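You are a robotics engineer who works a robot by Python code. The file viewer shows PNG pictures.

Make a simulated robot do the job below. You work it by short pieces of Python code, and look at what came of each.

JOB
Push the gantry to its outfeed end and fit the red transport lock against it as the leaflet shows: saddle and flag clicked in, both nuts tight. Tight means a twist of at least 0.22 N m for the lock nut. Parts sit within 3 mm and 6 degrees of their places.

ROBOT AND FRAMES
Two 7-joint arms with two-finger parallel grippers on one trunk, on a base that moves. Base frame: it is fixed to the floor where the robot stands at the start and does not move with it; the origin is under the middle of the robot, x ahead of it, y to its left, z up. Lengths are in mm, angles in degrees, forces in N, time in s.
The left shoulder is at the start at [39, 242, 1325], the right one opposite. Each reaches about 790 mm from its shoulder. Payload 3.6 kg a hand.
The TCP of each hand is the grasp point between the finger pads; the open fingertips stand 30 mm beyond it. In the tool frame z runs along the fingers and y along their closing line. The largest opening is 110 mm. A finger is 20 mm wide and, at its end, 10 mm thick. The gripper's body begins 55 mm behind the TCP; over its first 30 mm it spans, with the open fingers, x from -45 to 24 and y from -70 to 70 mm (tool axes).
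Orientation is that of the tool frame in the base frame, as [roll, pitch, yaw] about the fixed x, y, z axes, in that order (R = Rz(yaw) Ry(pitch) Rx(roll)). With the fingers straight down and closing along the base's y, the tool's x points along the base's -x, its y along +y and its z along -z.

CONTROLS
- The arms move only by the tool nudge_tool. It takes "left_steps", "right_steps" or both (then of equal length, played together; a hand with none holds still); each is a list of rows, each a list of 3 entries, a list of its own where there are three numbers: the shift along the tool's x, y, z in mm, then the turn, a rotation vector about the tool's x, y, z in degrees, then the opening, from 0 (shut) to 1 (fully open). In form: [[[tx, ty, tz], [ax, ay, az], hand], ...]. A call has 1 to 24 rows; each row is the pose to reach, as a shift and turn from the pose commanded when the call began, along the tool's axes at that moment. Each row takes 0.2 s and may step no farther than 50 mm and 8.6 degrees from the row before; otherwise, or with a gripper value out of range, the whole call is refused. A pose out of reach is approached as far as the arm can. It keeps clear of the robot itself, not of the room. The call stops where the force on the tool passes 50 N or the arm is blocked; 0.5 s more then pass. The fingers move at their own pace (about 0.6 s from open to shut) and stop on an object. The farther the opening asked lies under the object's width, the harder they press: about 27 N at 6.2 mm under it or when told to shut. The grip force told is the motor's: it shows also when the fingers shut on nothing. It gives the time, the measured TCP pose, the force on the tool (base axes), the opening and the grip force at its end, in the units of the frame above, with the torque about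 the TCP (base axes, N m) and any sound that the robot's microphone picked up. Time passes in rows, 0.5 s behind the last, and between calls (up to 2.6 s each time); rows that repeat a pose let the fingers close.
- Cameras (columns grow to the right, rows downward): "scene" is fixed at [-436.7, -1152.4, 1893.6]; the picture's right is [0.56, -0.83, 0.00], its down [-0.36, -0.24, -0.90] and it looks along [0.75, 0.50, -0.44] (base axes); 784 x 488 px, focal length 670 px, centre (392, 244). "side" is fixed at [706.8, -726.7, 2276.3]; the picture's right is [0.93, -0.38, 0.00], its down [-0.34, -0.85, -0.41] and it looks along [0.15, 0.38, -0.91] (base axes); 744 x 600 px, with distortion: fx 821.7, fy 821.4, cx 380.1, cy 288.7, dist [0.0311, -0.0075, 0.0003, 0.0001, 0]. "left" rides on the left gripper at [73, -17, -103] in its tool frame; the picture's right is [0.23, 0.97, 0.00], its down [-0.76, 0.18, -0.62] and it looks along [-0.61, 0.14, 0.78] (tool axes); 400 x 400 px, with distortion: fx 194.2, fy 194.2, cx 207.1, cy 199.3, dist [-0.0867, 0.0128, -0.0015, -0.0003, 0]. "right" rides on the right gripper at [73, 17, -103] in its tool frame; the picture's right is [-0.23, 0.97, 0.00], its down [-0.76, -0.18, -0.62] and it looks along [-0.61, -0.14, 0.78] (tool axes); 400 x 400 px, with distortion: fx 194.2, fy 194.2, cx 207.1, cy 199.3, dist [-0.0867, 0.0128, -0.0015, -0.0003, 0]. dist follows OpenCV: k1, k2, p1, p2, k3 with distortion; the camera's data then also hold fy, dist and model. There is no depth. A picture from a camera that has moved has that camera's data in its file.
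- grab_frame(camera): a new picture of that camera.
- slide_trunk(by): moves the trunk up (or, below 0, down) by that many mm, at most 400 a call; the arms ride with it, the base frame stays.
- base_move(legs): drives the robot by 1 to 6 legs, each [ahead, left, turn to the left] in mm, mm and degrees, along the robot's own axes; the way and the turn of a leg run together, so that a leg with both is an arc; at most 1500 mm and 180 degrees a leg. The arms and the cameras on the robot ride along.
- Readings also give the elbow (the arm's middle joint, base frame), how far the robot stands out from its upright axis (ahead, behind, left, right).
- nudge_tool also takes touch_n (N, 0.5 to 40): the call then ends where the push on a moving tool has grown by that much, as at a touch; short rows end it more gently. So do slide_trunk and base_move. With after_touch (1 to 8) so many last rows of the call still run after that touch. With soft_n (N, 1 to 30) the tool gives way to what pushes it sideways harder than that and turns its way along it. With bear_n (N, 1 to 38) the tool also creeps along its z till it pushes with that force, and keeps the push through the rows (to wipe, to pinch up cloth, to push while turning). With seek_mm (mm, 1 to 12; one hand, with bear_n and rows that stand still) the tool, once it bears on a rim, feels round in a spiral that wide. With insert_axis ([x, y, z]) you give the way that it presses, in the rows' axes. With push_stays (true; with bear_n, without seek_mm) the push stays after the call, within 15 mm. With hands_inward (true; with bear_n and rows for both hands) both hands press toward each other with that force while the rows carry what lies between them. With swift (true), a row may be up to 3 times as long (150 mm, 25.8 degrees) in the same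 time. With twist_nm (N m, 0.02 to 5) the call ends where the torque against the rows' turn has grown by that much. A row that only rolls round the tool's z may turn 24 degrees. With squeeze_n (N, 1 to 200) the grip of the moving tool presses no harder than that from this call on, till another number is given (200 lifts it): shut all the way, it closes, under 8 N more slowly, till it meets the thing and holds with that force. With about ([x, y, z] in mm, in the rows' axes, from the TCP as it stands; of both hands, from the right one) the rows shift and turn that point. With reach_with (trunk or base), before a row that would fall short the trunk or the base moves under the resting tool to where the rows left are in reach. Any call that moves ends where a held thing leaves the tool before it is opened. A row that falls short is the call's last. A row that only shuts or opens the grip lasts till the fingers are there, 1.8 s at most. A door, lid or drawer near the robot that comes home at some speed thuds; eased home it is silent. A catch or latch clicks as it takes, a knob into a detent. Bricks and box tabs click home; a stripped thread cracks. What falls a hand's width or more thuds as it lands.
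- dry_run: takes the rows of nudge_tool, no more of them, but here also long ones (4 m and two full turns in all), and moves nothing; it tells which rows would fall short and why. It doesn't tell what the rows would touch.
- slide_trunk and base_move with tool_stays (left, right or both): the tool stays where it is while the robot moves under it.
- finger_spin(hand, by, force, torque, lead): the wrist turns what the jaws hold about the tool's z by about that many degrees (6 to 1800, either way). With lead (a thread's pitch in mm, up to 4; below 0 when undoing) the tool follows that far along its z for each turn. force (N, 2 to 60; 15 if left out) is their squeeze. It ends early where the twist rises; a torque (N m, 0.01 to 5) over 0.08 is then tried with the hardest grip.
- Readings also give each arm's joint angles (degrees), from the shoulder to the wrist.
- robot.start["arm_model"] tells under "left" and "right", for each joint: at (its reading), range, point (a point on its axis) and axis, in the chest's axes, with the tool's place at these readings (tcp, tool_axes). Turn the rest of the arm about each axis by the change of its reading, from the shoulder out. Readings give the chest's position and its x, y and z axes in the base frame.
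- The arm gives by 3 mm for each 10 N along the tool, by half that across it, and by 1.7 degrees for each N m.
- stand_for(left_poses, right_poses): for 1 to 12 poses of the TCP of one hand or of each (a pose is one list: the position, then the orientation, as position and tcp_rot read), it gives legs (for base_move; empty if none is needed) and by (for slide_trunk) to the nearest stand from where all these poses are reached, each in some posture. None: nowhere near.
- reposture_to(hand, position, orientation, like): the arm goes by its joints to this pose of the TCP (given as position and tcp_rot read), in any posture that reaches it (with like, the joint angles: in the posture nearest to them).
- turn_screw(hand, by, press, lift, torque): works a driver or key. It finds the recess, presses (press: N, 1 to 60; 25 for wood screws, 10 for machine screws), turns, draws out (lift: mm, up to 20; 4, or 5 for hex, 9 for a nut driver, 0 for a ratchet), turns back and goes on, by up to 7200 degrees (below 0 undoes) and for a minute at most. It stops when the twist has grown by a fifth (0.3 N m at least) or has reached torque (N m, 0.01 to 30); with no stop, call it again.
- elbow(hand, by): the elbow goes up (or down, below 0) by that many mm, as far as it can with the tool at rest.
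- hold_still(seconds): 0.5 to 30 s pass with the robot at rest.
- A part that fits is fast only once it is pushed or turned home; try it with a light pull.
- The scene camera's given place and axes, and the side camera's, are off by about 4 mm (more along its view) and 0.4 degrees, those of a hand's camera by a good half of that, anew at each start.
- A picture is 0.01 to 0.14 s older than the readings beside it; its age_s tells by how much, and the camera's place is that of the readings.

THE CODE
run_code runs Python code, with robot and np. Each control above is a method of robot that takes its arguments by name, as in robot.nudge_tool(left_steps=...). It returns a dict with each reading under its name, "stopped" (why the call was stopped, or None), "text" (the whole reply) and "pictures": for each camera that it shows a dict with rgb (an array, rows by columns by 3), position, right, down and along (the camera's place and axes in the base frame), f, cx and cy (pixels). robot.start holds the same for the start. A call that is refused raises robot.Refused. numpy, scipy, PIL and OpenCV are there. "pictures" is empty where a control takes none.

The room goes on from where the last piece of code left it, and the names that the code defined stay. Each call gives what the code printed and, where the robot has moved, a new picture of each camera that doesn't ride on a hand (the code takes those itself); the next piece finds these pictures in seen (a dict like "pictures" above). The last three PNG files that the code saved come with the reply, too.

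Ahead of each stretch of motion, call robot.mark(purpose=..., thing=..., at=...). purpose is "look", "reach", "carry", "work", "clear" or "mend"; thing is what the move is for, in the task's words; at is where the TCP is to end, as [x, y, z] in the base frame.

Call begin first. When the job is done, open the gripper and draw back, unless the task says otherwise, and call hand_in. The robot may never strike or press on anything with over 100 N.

Request:
begin()

```text
The code runs in /workdir/runs/start0.
clock: 0.0
left_position: [261.1, 323.8, 1073.0]
left_tcp_rot: [179.9, -0.1, -179.9]
left_contact_force: [1.1, -0.3, -0.5]
left_moment: [0.0, -0.01, 0.01]
left_gripper_width: 110.1
left_gripper_force: 0.0
left_joint angles: [14.8, 80.3, -23.8, 143.4, 110.8, -110.5, 92.1]
left_elbow: [80.3, 551.9, 1268.3]
right_position: [309.2, -360.2, 1074.1]
right_tcp_rot: [180.0, 0.0, -180.0]
right_contact_force: [0.7, -0.2, -0.5]
right_moment: [-0.01, 0.01, 0.0]
right_gripper_width: 110.1
right_gripper_force: 0.1
right_joint angles: [-27.9, 117.1, 5.2, 131.2, -106.8, 63.1, -147.3]
right_elbow: [138.2, -518.5, 1435.9]
trunk travel left (down, up): [-440.0, 324.0]
robot x, y, heading: [-0.7, -3.7, -0.2]
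stands out: [367.0, 309.0, 618.0, 597.0]
chest position: [18.8, 0.4, 1325.8]
chest axes: [[0.9986, 0.0, -0.052], [0.0, 1.0, 0.0], [0.052, 0.0, 0.9986]]
at 0 s; pictures: scene, side
```

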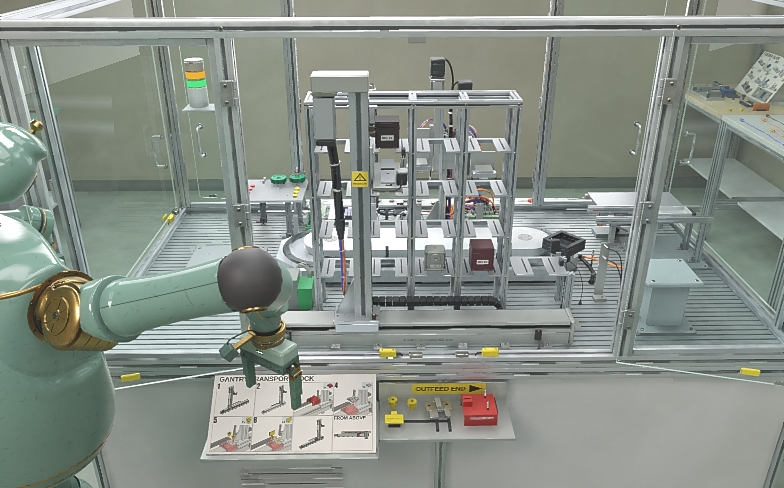

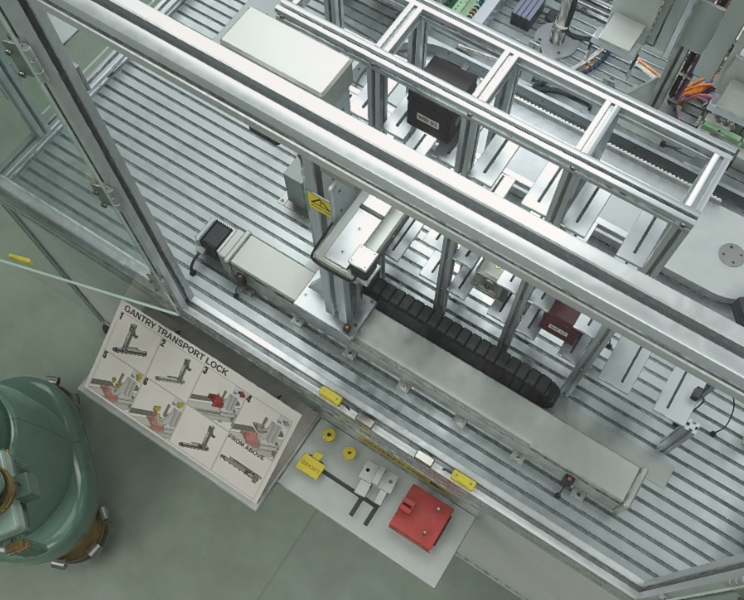

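```python
from PIL import Image
import cv2, json
print(robot.start.keys())
P={}
for c in ['scene','side','left','right']:
    r=robot.grab_frame(camera=c)
    P[c]=r['pictures'][c]
    print(c,{k:v for k,v in P[c].items() if k!='rgb'})
def crop(p,box,s,name):
    im=Image.fromarray(p['rgb'] if isinstance(p,dict) else p).crop(box)
    im=im.resize((int(im.width*s),int(im.height*s)),Image.LANCZOS); im.save(name)
crop(P['scene'],(195,360,395,470),6,'a.png')
crop(P['side'],(70,290,320,520),5,'b.png')
crop(P['right'],(0,0,400,400),2.5,'c.png')
print(robot.start['arm_model'])
```

```text
dict_keys(['stopped', 'text', 'clock', 'left_position', 'left_tcp_rot', 'left_contact_force', 'left_moment', 'left_gripper_width', 'left_gripper_force', 'left_joint angles', 'left_elbow', 'right_position', 'right_tcp_rot', 'right_contact_force', 'right_moment', 'right_gripper_width', 'right_gripper_force', 'right_joint angles', 'right_elbow', 'trunk travel left (down, up)', 'robot x, y, heading', 'stands out', 'chest position', 'chest axes', 'pictures', 'arm_model'])
scene {'position': array([ -436.7, -1152.4,  1893.6]), 'right': array([ 0.5575, -0.8301,  0.    ]), 'down': array([-0.3621, -0.2432, -0.8999]), 'along': array([ 0.747 ,  0.5017, -0.4362]), 'f': 670.4, 'cx': 392.0, 'cy': 244.0, 'age_s': 0.079}
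side {'position': array([ 706.8, -726.7, 2276.3]), 'right': array([ 0.9268, -0.3754,  0.    ]), 'down': array([-0.3432, -0.8473, -0.4053]), 'along': array([ 0.1522,  0.3756, -0.9142]), 'f': 821.7, 'cx': 380.1, 'cy': 288.7, 'fy': 821.4, 'dist': array([ 0.0311, -0.0075,  0.0003,  0.0001,  0.    ]), 'model': 'radial', 'age_s': 0.068}
left {'position': array([ 188.7,  307.7, 1177.4]), 'right': array([-2.300e-01,  9.732e-01,  1.000e-04]), 'down': array([0.7621, 0.18  , 0.622 ]), 'along': array([ 0.6053,  0.1432, -0.783 ]), 'f': 194.2, 'cx': 207.1, 'cy': 199.3, 'fy': 194.2, 'dist': array([-0.0867,  0.0128, -0.0015, -0.0003,  0.    ]), 'model': 'radial', 'age_s': 0.049}
right {'position': array([ 237.9, -341.9, 1176.8]), 'right': array([ 2.275e-01,  9.738e-01, -3.000e-04]), 'down': array([ 0.7613, -0.1777,  0.6235]), 'along': array([ 0.6071, -0.1421, -0.7818]), 'f': 194.2, 'cx': 207.1, 'cy': 199.3, 'fy': 194.2, 'dist': array([-0.0867,  0.0128, -0.0015, -0.0003,  0.    ]), 'model': 'radial', 'age_s': 0.027}
{'left': {'at': [14.83, 80.33, -23.77, 143.36, 110.76, -110.47, 92.1], 'range': [[-66.0, 170.0], [-23.0, 147.0], [-147.0, 147.0], [2.0, 144.0], [-164.0, 164.0], [-164.0, 164.0], [-172.0, 172.0]], 'point': [[19.6, 173.7, 0.2], [19.6, 241.7, 0.2], [23.7, 334.0, -15.0], [61.8, 547.3, -54.8], [136.7, 486.3, -57.3], [245.3, 323.4, -49.3], [248.1, 323.4, -104.2]], 'axis': [[0.0, -1.0, 0.0], [0.9666, 0.0, 0.2562], [-0.0431, -0.9858, 0.1624], [-0.1584, -0.1538, -0.9753], [-0.5542, 0.8314, -0.0411], [-0.8903, 0.0306, 0.4544], [-0.0521, 0.0002, 0.9986]], 'slides': [False, False, False, False, False, False, False], 'tcp': [255.1, 323.4, -239.0], 'tool_axes': [[-0.9986, -0.0014, -0.0521], [-0.0013, 1.0, -0.0002], [0.0521, -0.0002, -0.9986]]}, 'right': {'at': [-27.91, 117.06, 5.19, 131.18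, -106.81, 63.07, -147.26], 'range': [[-66.0, 170.0], [-23.0, 147.0], [-147.0, 147.0], [2.0, 144.0], [-164.0, 164.0], [-164.0, 164.0], [-172.0, 172.0]], 'point': [[19.6, -173.7, 0.2], [19.6, -241.7, 0.2], [39.5, -325.1, 37.9], [112.8, -518.4, 114.2], [185.8, -480.2, 63.7], [293.7, -359.3, -46.4], [296.5, -359.3, -101.3]], 'axis': [[0.0, -1.0, 0.0], [-0.8838, 0.0, 0.4678], [0.2128, -0.8905, 0.4021], [0.335, 0.4531, 0.8262], [0.5508, 0.6173, -0.5618], [-0.4421, 0.7285, -0.5233], [0.0516, 0.0005, -0.9987]], 'slides': [False, False, False, False, False, False, False], 'tcp': [303.5, -359.2, -236.1], 'tool_axes': [[-0.9987, -0.0002, -0.0516], [-0.0002, 1.0, 0.0005], [0.0516, 0.0005, -0.9987]]}}
at 0 s; pictures: a.png, b.png, c.png
```

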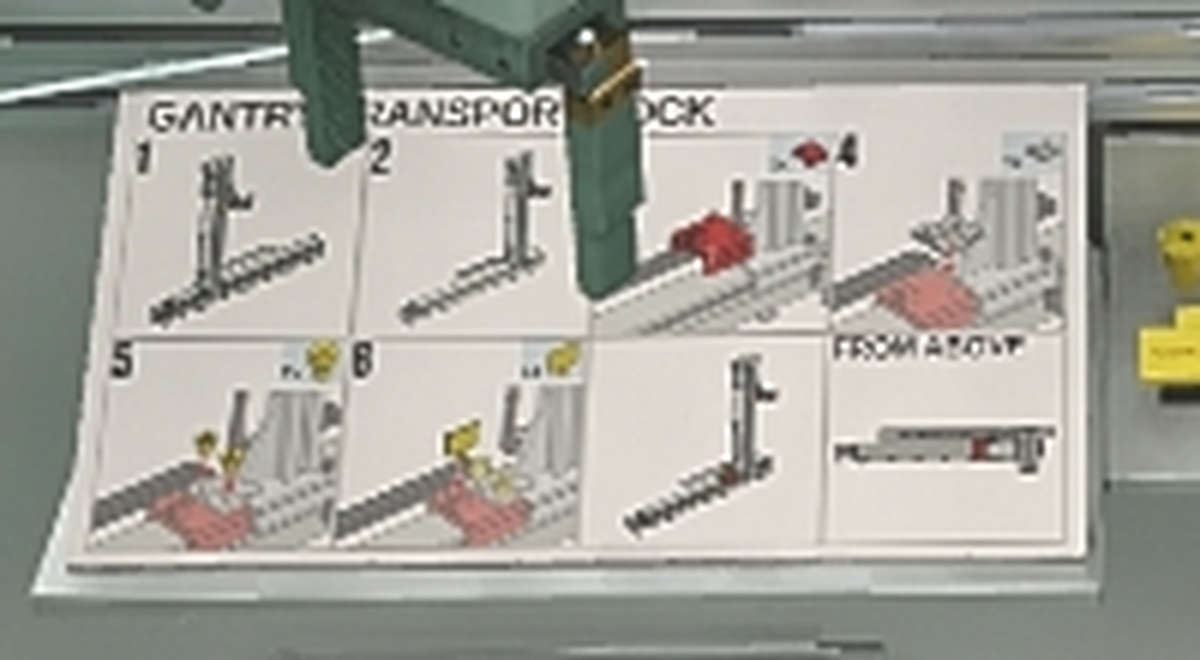

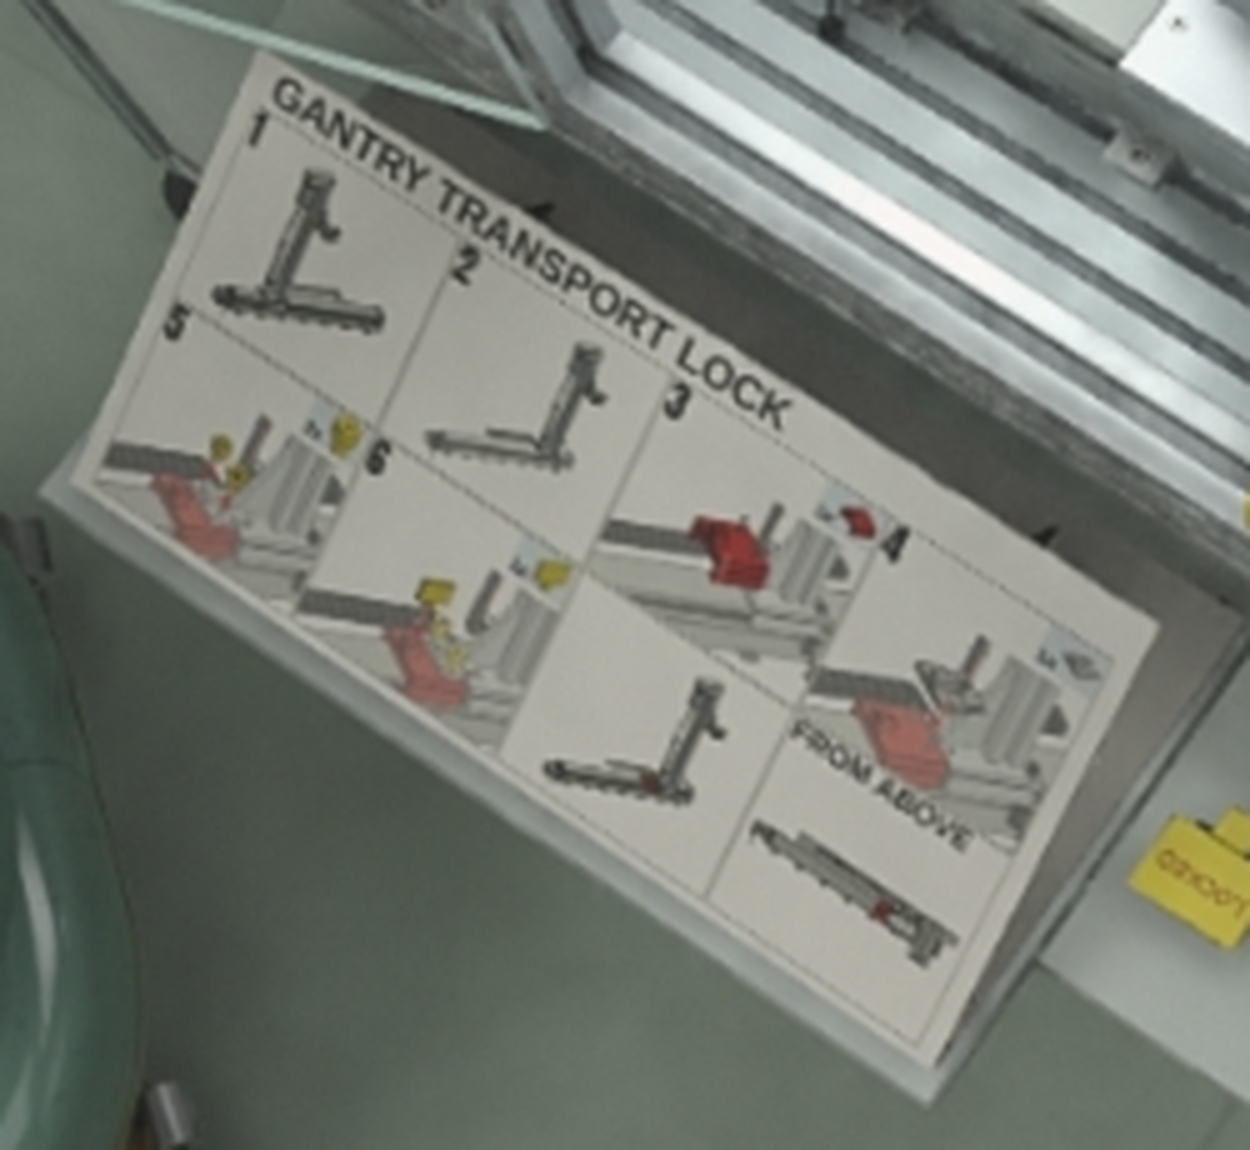

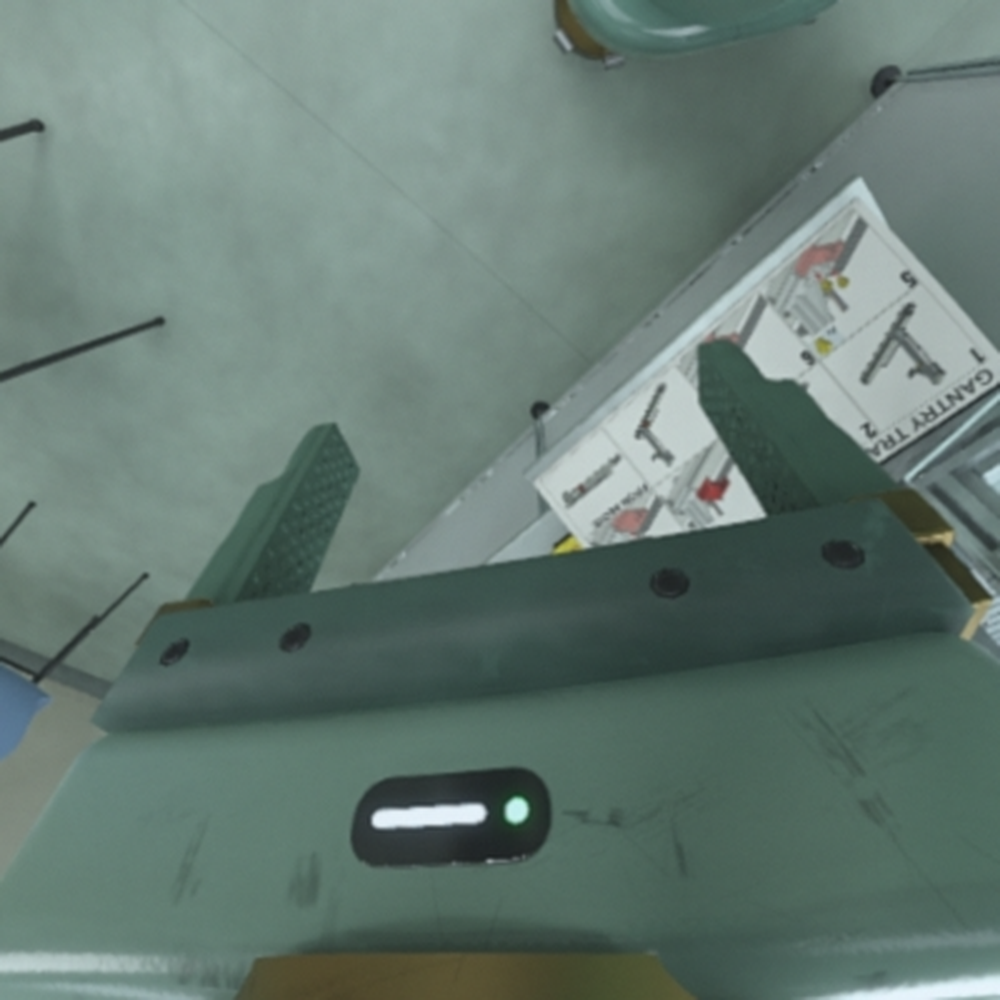

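```python
def avg(c,n=8):
    ps=[robot.grab_frame(camera=c)['pictures'][c] for i in range(n)]
    p=dict(ps[-1]); p['rgb']=np.clip(np.mean([q['rgb'].astype(float) for q in ps],0)+.5,0,255).astype(np.uint8)
    return p
S0=avg('scene'); D0=avg('side')
print(np.abs(S0['rgb'].astype(float)-P['scene']['rgb']).mean())
crop(S0,(370,370,520,450),8,'a.png')
crop(D0,(280,410,480,590),6,'b.png')
crop(S0,(270,230,610,380),4,'c.png')
```

```text
0.6123860404817665
at 0 s; pictures: a.png, b.png, c.png
```

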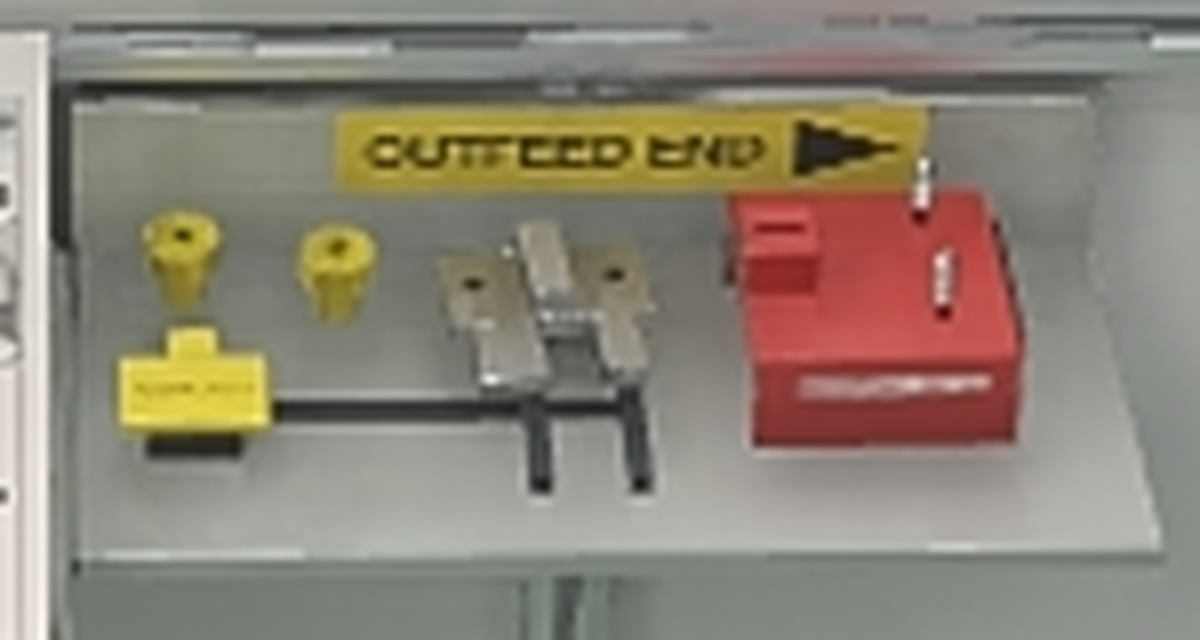

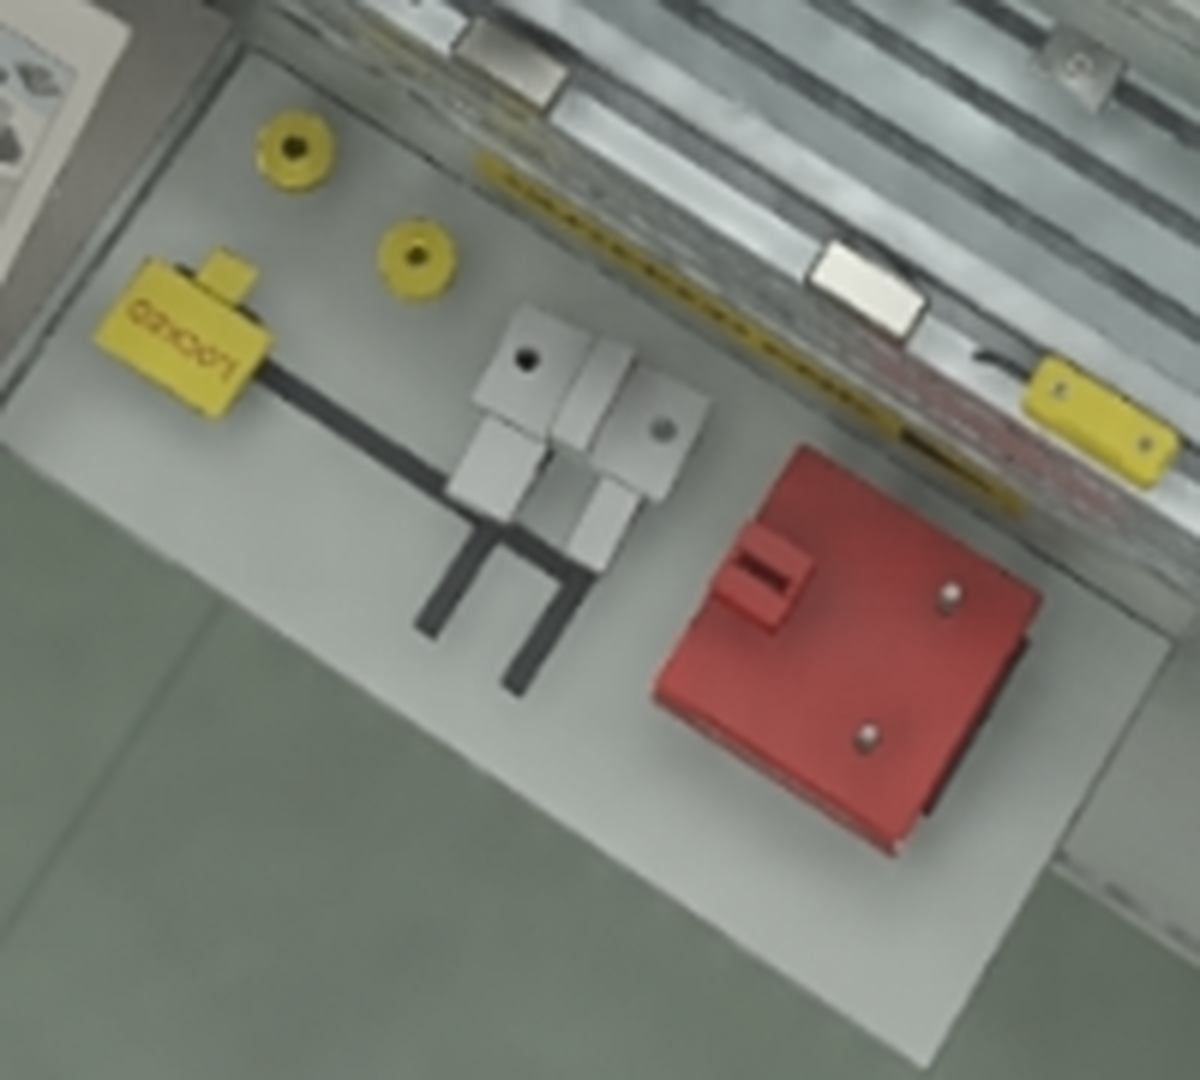

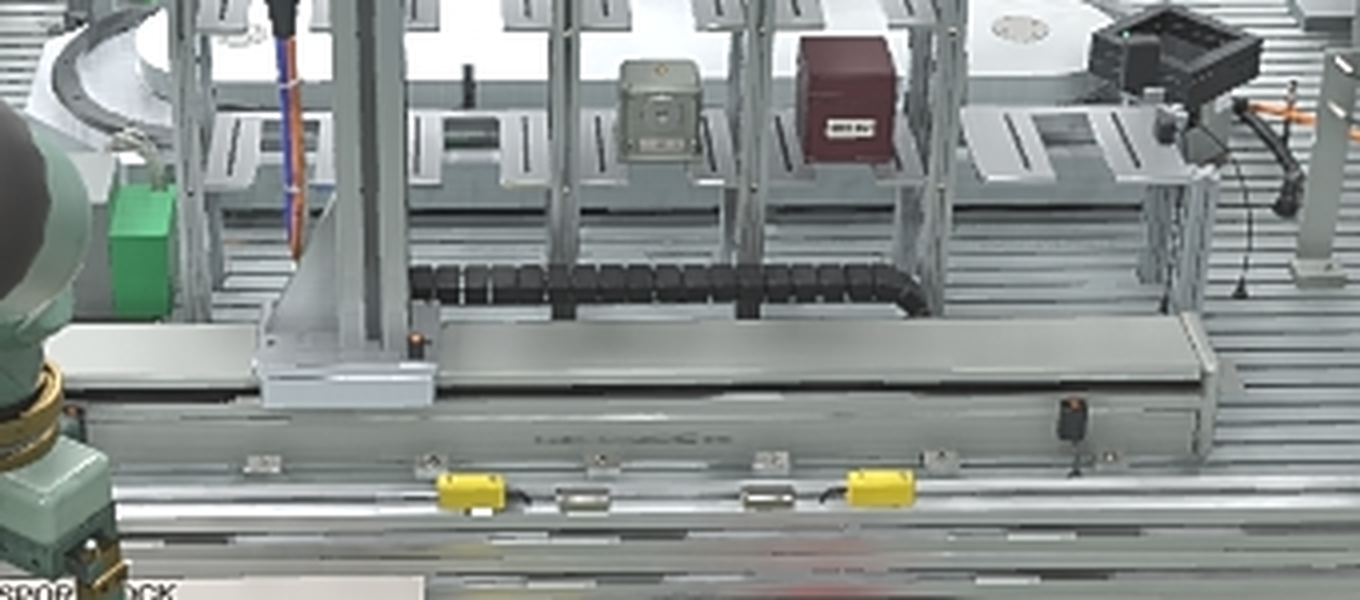

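```python
from scipy.spatial.transform import Rotation as Rot
from PIL import ImageDraw
np.set_printoptions(precision=2,suppress=True,linewidth=160)
def Kd(p):
    K=np.array([[p['f'],0,p['cx']],[0,p.get('fy',p['f']),p['cy']],[0,0,1.]]); return K,np.array(p.get('dist',np.zeros(5)),float)
def Rc(p): return np.array([p['right'],p['down'],p['along']],float)
def ray(p,uv):
    K,d=Kd(p)
    n=cv2.undistortPointsIter(np.array([[uv]],float),K,d,None,None,(cv2.TERM_CRITERIA_COUNT|cv2.TERM_CRITERIA_EPS,100,1e-10))[0,0]
    v=Rc(p).T@np.array([n[0],n[1],1.]); return np.array(p['position'],float),v/np.linalg.norm(v)
def proj(p,X):
    X=np.atleast_2d(np.array(X,float)); K,d=Kd(p)
    c=(X-p['position'])@Rc(p).T
    return cv2.projectPoints(c,np.zeros(3),np.zeros(3),K,d)[0][:,0,:]
def tri(*obs):
    A=np.zeros((3,3));b=np.zeros(3);rs=[ray(p,uv) for p,uv in obs]
    for o,v in rs:
        M=np.eye(3)-np.outer(v,v);A+=M;b+=M@o
    X=np.linalg.solve(A,b)
    return X,[round(float(np.linalg.norm(np.cross(X-o,v))),2) for o,v in rs]
def onz(p,uv,z):
    o,v=ray(p,uv); return o+v*(z-o[2])/v[2]
def U(box,s,x,y): return (box[0]+x/s,box[1]+y/s)   # pixel-edge convention
bs=(370,370);bd=(280,410)
for n,a,b in [('nut1',(183,236),(294,148)),('nut2',(337,247),(417,257)),('holeL',(474,285),(527,359)),('holeR',(614,274),(663,430)),('studfar',(924,160),(951,593)),('studnear',(944,253),(869,735)),('slot',(781,228),(763,573)),('sadNL',(750,361),(655,690)),('sadNR',(1022,358),(897,845)),('sadFR',(982,193),(1043,597)),('sadFL',(728,196),(805,445)),('trayNR',(1163,548),(927,1068)),('trayNL',(78,556),(0,432)),('flagNL',(120,420),(95,338)),('flagNR',(272,418),(216,418))]:
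    print(n,*tri((S0,U(bs,8,*a)),(D0,U(bd,6,*b))))
crop(D0,(180,170,420,380),5,'a.png')
crop(D0,(460,360,700,540),5,'b.png')
crop(S0,(280,50,420,350),4,'c.png')
```

```text
nut1 [ 762.25 -342.5   727.52] [6.48, 6.48]
nut2 [ 785.76 -389.43  728.01] [6.16, 6.16]
holeL [ 806.92 -430.23  716.19] [6.58, 6.58]
holeR [ 838.13 -466.6   716.07] [6.48, 6.48]
studfar [ 895.63 -551.07  762.96] [6.04, 6.04]
studnear [ 856.41 -578.8   762.86] [5.37, 5.37]
slot [ 846.51 -523.73  755.31] [6.23, 6.23]
sadNL [ 803.85 -538.61  735.97] [4.09, 4.09]
sadNR [ 854.58 -608.86  735.06] [6.13, 6.13]
sadFR [ 924.92 -559.61  733.76] [6.52, 6.52]
sadFL [ 875.27 -489.76  734.34] [5.81, 5.81]
trayNR [ 841.26 -667.84  694.8 ] [6.32, 6.32]
trayNL [ 644.46 -383.06  695.93] [4.7, 4.7]
flagNL [ 682.89 -372.39  719.04] [5.35, 5.35]
flagNR [ 710.09 -411.69  719.73] [6.89, 6.89]
at 0 s; pictures: a.png, b.png, c.png
```

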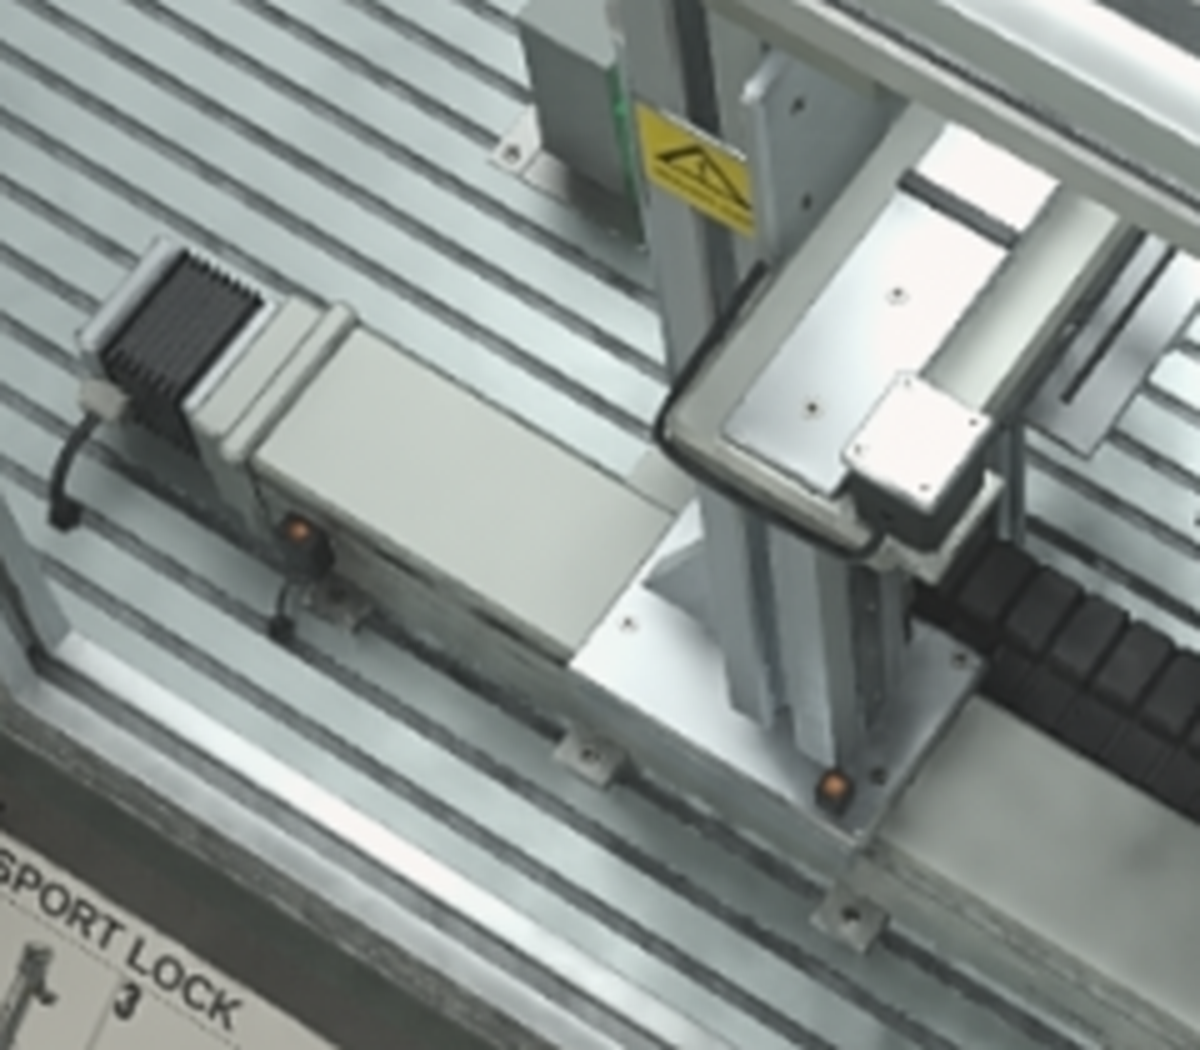

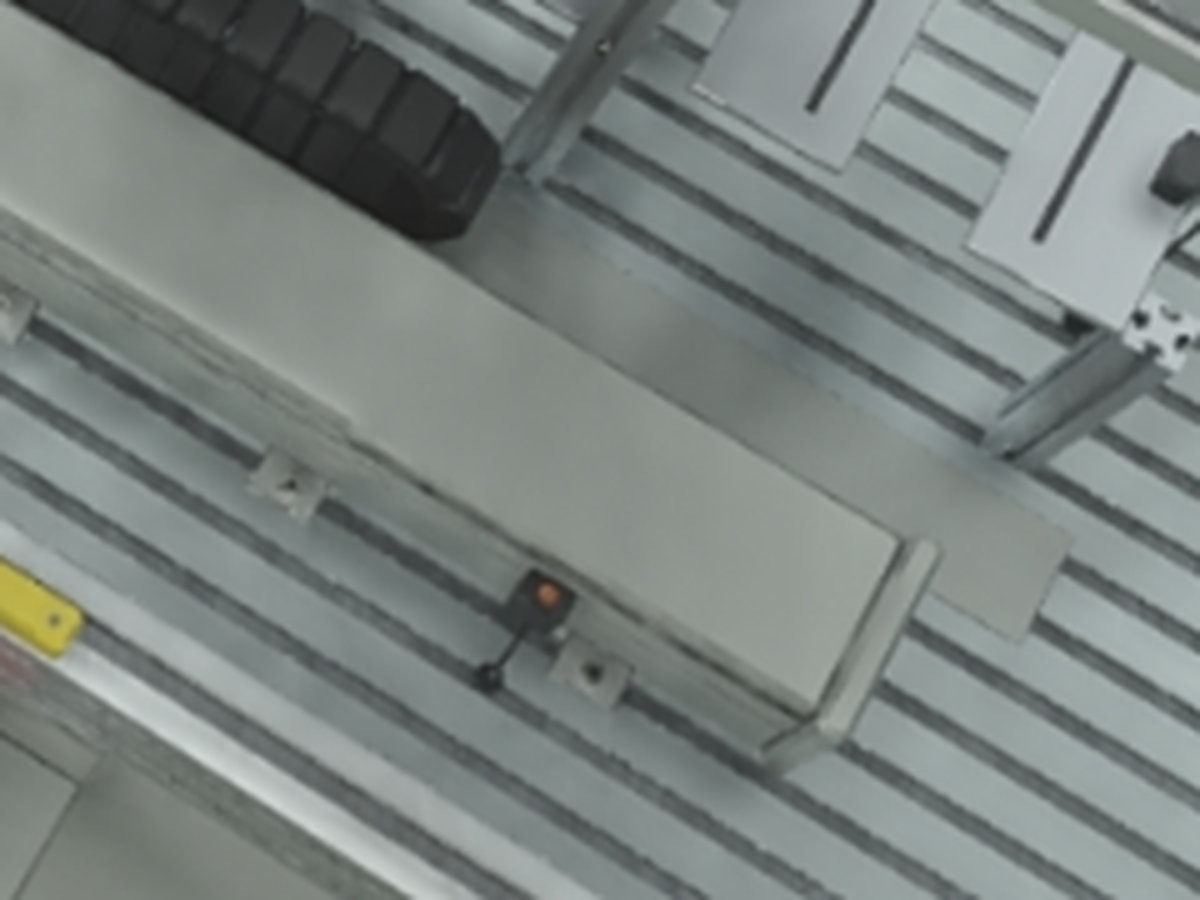

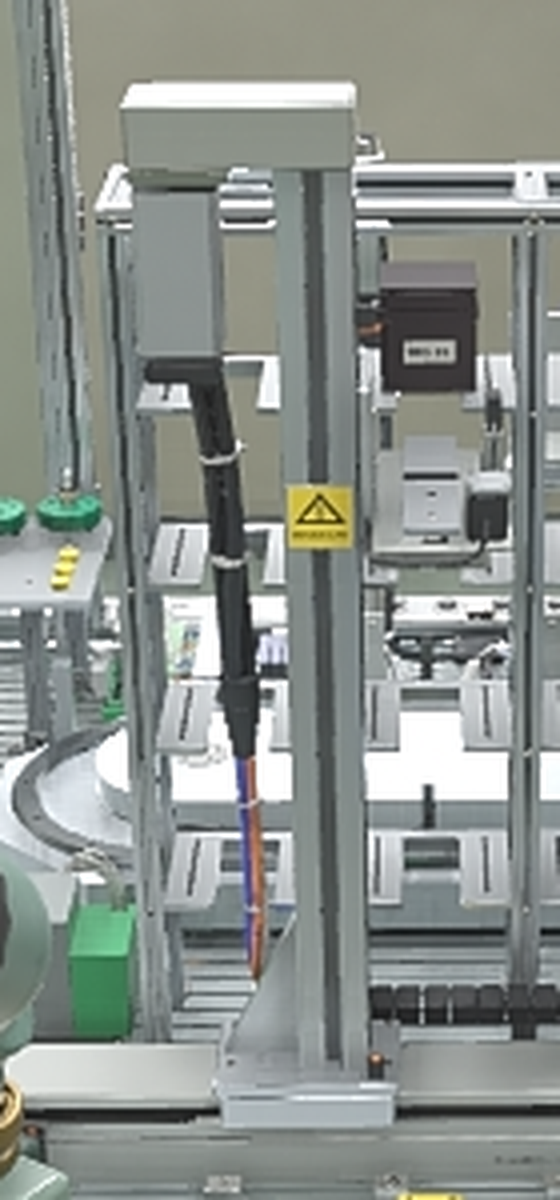

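```python
def U(box,s,x,y): return (box[0]+x/s-.5,box[1]+y/s-.5)
bs=(270,230);bd1=(180,170);bd2=(460,360);bs2=(280,50)
pts={}
for n,a,b in [('railendN',U(bs,4,1200,378),U(bd2,5,812,712)),('railendF',U(bs,4,1180,317),U(bd2,5,898,541)),('sensR',U(bs,4,1074,405),U(bd2,5,547,594)),
 ('sensL',U(bs,4,72,411),U(bd1,5,298,530)),('sensC',U(bs,4,417,339),U(bd1,5,834,786)),('carNL',U(bs,4,256,368),U(bd1,5,571,663)),('carNR',U(bs,4,436,367),U(bd1,5,863,846)),
 ('signTL',U(bs2,4,288,486),U(bd1,5,638,103)),('signBR',U(bs2,4,350,548),U(bd1,5,754,236)),('foot2',U(bs,4,263,461),U(bd1,5,589,752)),('foot6',U(bs,4,1108,457),U(bd2,5,591,673)),('foot5',U(bs,4,940,458),U(bd2,5,290,485))]:
    X,e=tri((S0,a),(D0,b));pts[n]=X;print(n,X,e)
d=pts['sensR']-pts['sensL'];print(np.degrees(np.arctan2(d[1],d[0])))
d=pts['foot6']-pts['foot2'];print(np.degrees(np.arctan2(d[1],d[0])))
R0=avg('right');L0=avg('left')
crop(L0,(0,0,400,400),2.5,'a.png')
im=Image.fromarray(R0['rgb']).crop((205,60,400,230)).resize((195*7,170*7),Image.LANCZOS).rotate(140,Image.BICUBIC,expand=False);im.save('b.png')
crop(S0,(0,0,784,488),2,'c.png')
```

```text
railendN [1173.23 -667.69  864.05] [6.25, 6.25]
railendF [1224.45 -630.5   875.92] [7.72, 7.72]
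sensR [1113.53 -598.94  849.19] [6.87, 6.87]
sensL [707.85 -24.45 857.16] [6.82, 6.82]
sensC [ 853.52 -216.96  907.  ] [6.84, 6.84]
carNL [ 783.63 -129.21  889.39] [6.91, 6.91]
carNR [ 856.16 -233.25  887.67] [4.88, 4.88]
signTL [ 831.02 -171.84 1325.33] [5.82, 5.82]
signBR [ 852.16 -201.26 1284.03] [8.02, 8.02]
foot2 [ 781.48 -133.84  814.74] [6.67, 6.67]
foot6 [1126.65 -624.33  807.29] [5.98, 5.98]
foot5 [1057.74 -526.    808.47] [6.26, 6.26]
-54.77180508071061
-54.865115827268255
at 0 s; pictures: a.png, b.png, c.png
```

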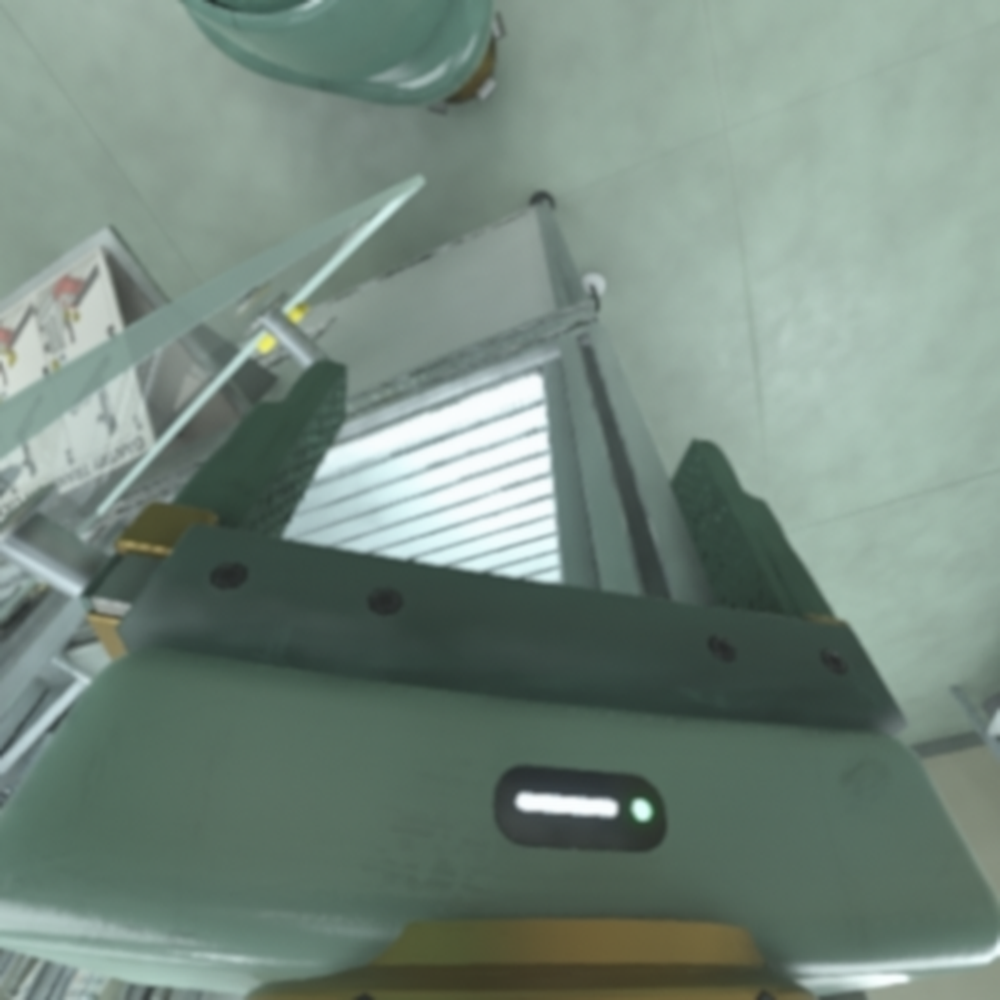

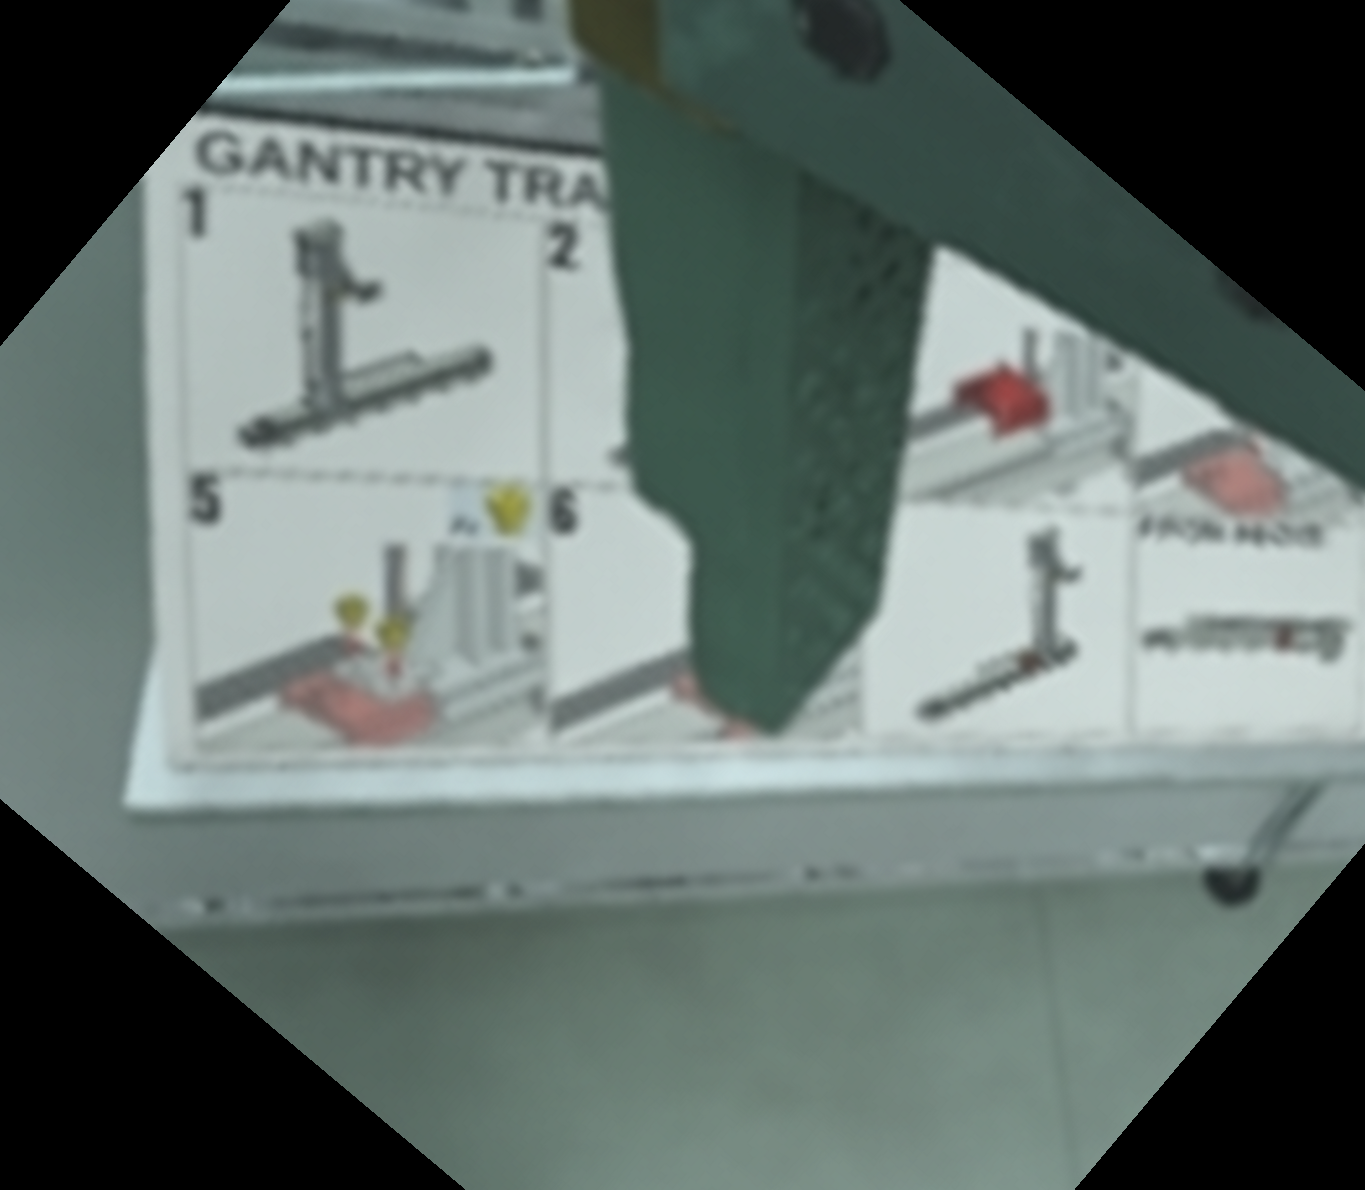

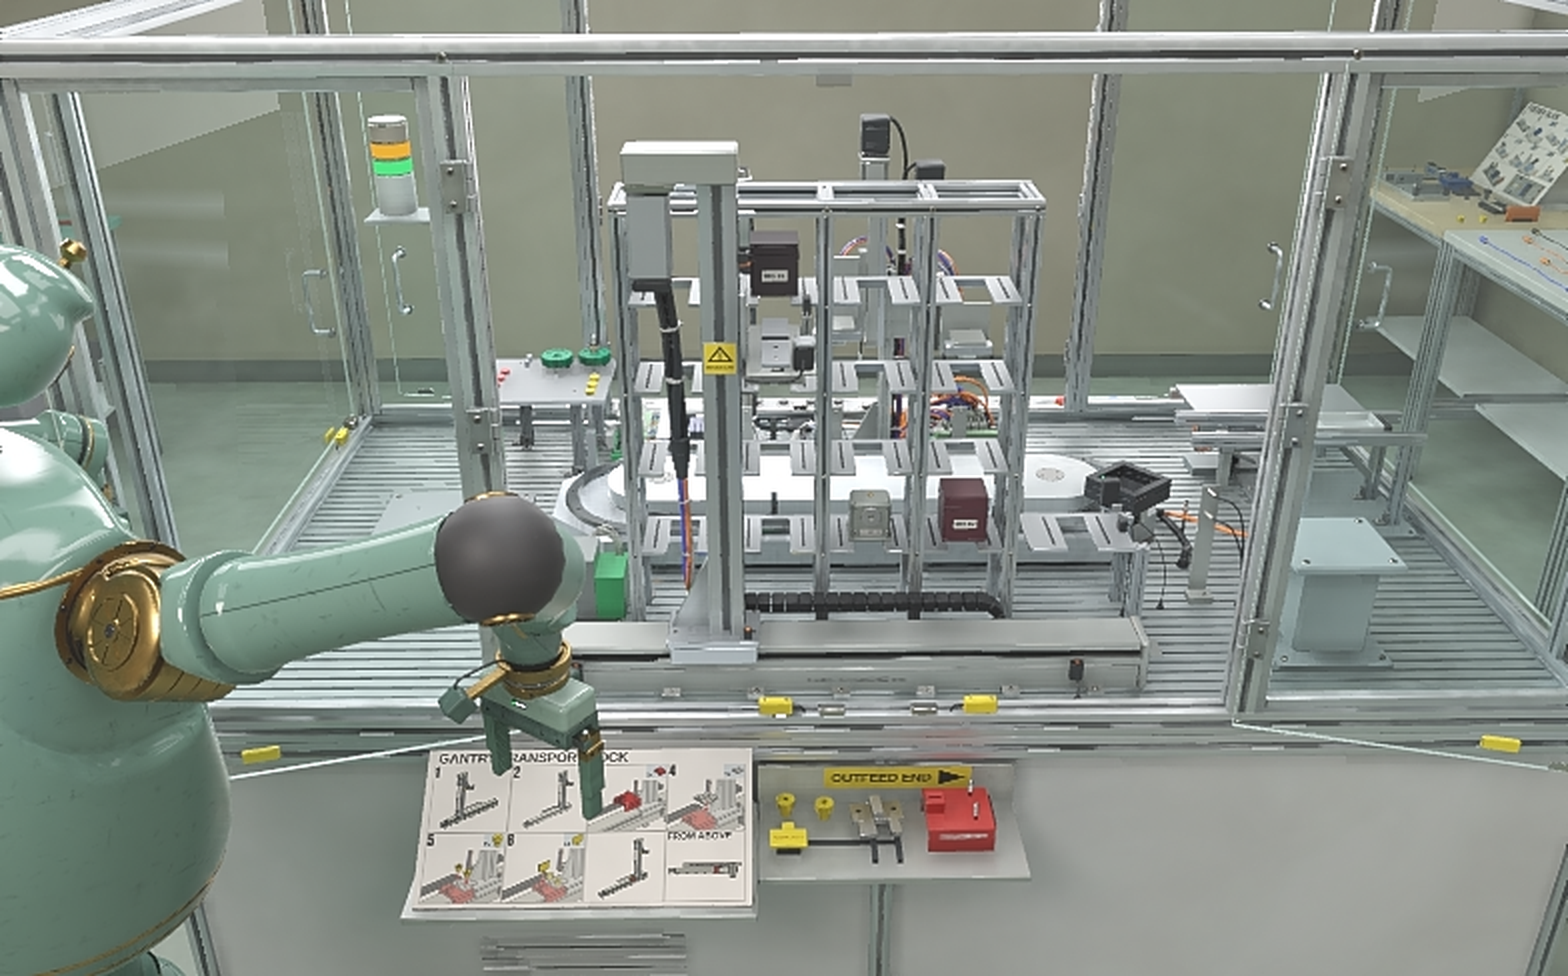

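```python
TH=-54.8
def MM():
    return Rot.from_euler('z',TH,degrees=True).as_matrix()
M=MM()
toM=lambda X: np.array(X,float)@M
toB=lambda X: np.array(X,float)@M.T
for n,X in pts.items(): print(n,toM(X))
bs=(370,370);bd=(280,410)
for n,a,b in [('nut1',(183,236),(294,148)),('nut2',(337,247),(417,257)),('holeL',(474,285),(527,359)),('holeR',(614,274),(663,430)),('studfar',(924,160),(951,593)),('studnear',(944,253),(869,735)),('slot',(781,228),(763,573)),('sadNL',(750,361),(655,690)),('sadNR',(1022,358),(897,845)),('sadFR',(982,193),(1043,597)),('sadFL',(728,196),(805,445)),('trayNR',(1163,548),(927,1068)),('trayNL',(78,556),(0,432)),('flagNL',(120,420),(95,338)),('flagNR',(272,418),(216,418))]:
    X,e=tri((S0,U(bs,8,*a)),(D0,U(bd,6,*b)));pts[n]=X;print(n,toM(X))
z=(0,0)
print('door yellow',[ (toM(X),e) for X,e in [tri((S0,U(z,2,261,753)),(D0,(18.5,258.5)))]])
print('door yellow L',[ (toM(X),e) for X,e in [tri((L0,U(z,2.5,282,328)),(D0,(18.5,258.5)),(S0,U(z,2,261,753)))]])
print('door hinge bottom',[ (toM(X),e) for X,e in [tri((L0,U(z,2.5,90,527)),(D0,U((70,290),5,547,127)),(R0,U(z,2.5,912,478)))]])
for zz in (800,820): print('door end',toM(onz(L0,U(z,2.5,421,180),zz)),'right door',toM(onz(S0,U(z,2,1236,722),zz)),toM(onz(S0,U(z,2,1560,767),zz)))
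for n,a,b in [('leafTL',(121,90),(260,52)),('leafTR',(1086,85),(1160,625)),('leafBR',(1086,557),(937,1065)),('leafBL',(68,563),(72,480)),('shelfBL',(33,592),(38,492)),('shelfBR',(1100,592),(930,1105))]:
    X,e=tri((S0,U((195,360),6,*a)),(D0,U((70,290),5,*b)));pts[n]=X;print(n,toM(X),e)
print('leafBL from hands',[ (toM(X),e) for X,e in [tri((L0,U(z,2.5,108,228)),(R0,U(z,2.5,860,178)))]])
for k in ['left_position','right_position','left_elbow','right_elbow']: print(k,toM(robot.start[k]))
print('cams',toM(S0['position']),toM(D0['position']))
print(proj(S0,[[309.2,-360.2+60,1044],[309.2,-360.2-60,1044]])*2+1)
for uv in [(40,125),(162,320),(32,503),(146,576)]: print('tripod',toM(onz(R0,U(z,2.5,*uv),0)))
for uv in [(885,80),(540,410)]: print('foot',toM(onz(R0,U(z,2.5,*uv),0)))
```

```text
railendN [1221.89  573.82  864.05]
railendF [1221.02  637.12  875.92]
sensR [1131.3   564.67  849.19]
sensL [428.01 564.32 857.16]
sensC [669.28 572.38 907.  ]
carNL [557.29 565.86 889.39]
carNR [684.12 565.15 887.67]
signTL [ 619.45  580.01 1325.33]
signBR [ 655.67  580.32 1284.03]
foot2 [559.84 561.44 814.74]
foot6 [1159.61  560.75  807.29]
foot5 [1039.53  561.12  808.47]
nut1 [718.06 425.48 729.15]
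nut2 [769.94 417.64 729.64]
holeL [815.45 411.41 717.83]
holeR [863.13 415.95 717.72]
studfar [965.28 414.23 764.59]
studnear [965.36 366.24 764.43]
slot [914.65 389.88 756.91]
sadNL [902.24 346.47 737.54]
sadNR [988.85 347.43 736.63]
sadFR [989.1  433.22 735.44]
sadFL [903.45 432.92 736.  ]
trayNR [1029.35  302.58  696.36]
trayNL [683.35 305.94 697.44]
flagNL [696.77 343.47 720.58]
flagNR [744.55 343.04 721.28]
door yellow [(array([ 57.78, 365.71, 863.36]), [6.28, 6.28])]
door yellow L [(array([ 51.06, 371.07, 854.51]), [3.67, 6.73, 8.61])]
door hinge bottom [(array([363.89, 446.44, 834.54]), [9.94, 1.69, 9.1])]
door end [-71.84 332.2  800.  ] right door [1345.38  484.99  800.  ] [1737.19  376.51  800.  ]
door end [-75.59 332.17 820.  ] right door [1333.39  457.44  820.  ] [1718.04  350.95  820.  ]
leafTL [257.24 410.64 829.67] [4.74, 4.74]
leafTR [673.96 412.7  823.33] [5.91, 5.91]
leafBR [672.92 250.74 705.08] [5.5, 5.5]
leafBL [255.29 249.74 712.87] [6.15, 6.15]
shelfBL [243.53 239.3  706.96] [5.27, 5.27]
shelfBR [678.28 237.86 698.3 ] [5.82, 5.82]
leafBL from hands [(array([236.55, 241.45, 691.66]), [2.87, 2.87])]
left_position [-114.09  400.01 1073.  ]
right_position [ 472.57   45.03 1074.1 ]
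left_elbow [-404.69  383.75 1268.3 ]
right_elbow [ 503.35 -185.95 1435.9 ]
cams [  689.95 -1021.13  1893.6 ] [1001.24  158.66 2276.3 ]
[[496.55 773.13]
 [586.27 816.55]]
tripod [1038.54 -780.39    0.  ]
tripod [1284.07 -428.9     0.  ]
tripod [2238.14 -609.23    0.  ]
tripod [2334.03 -185.39    0.  ]
foot [-142.49  460.17    0.  ]
foot [848.56 457.24   0.  ]
at 0 s; pictures: none, as the robot has not moved
```

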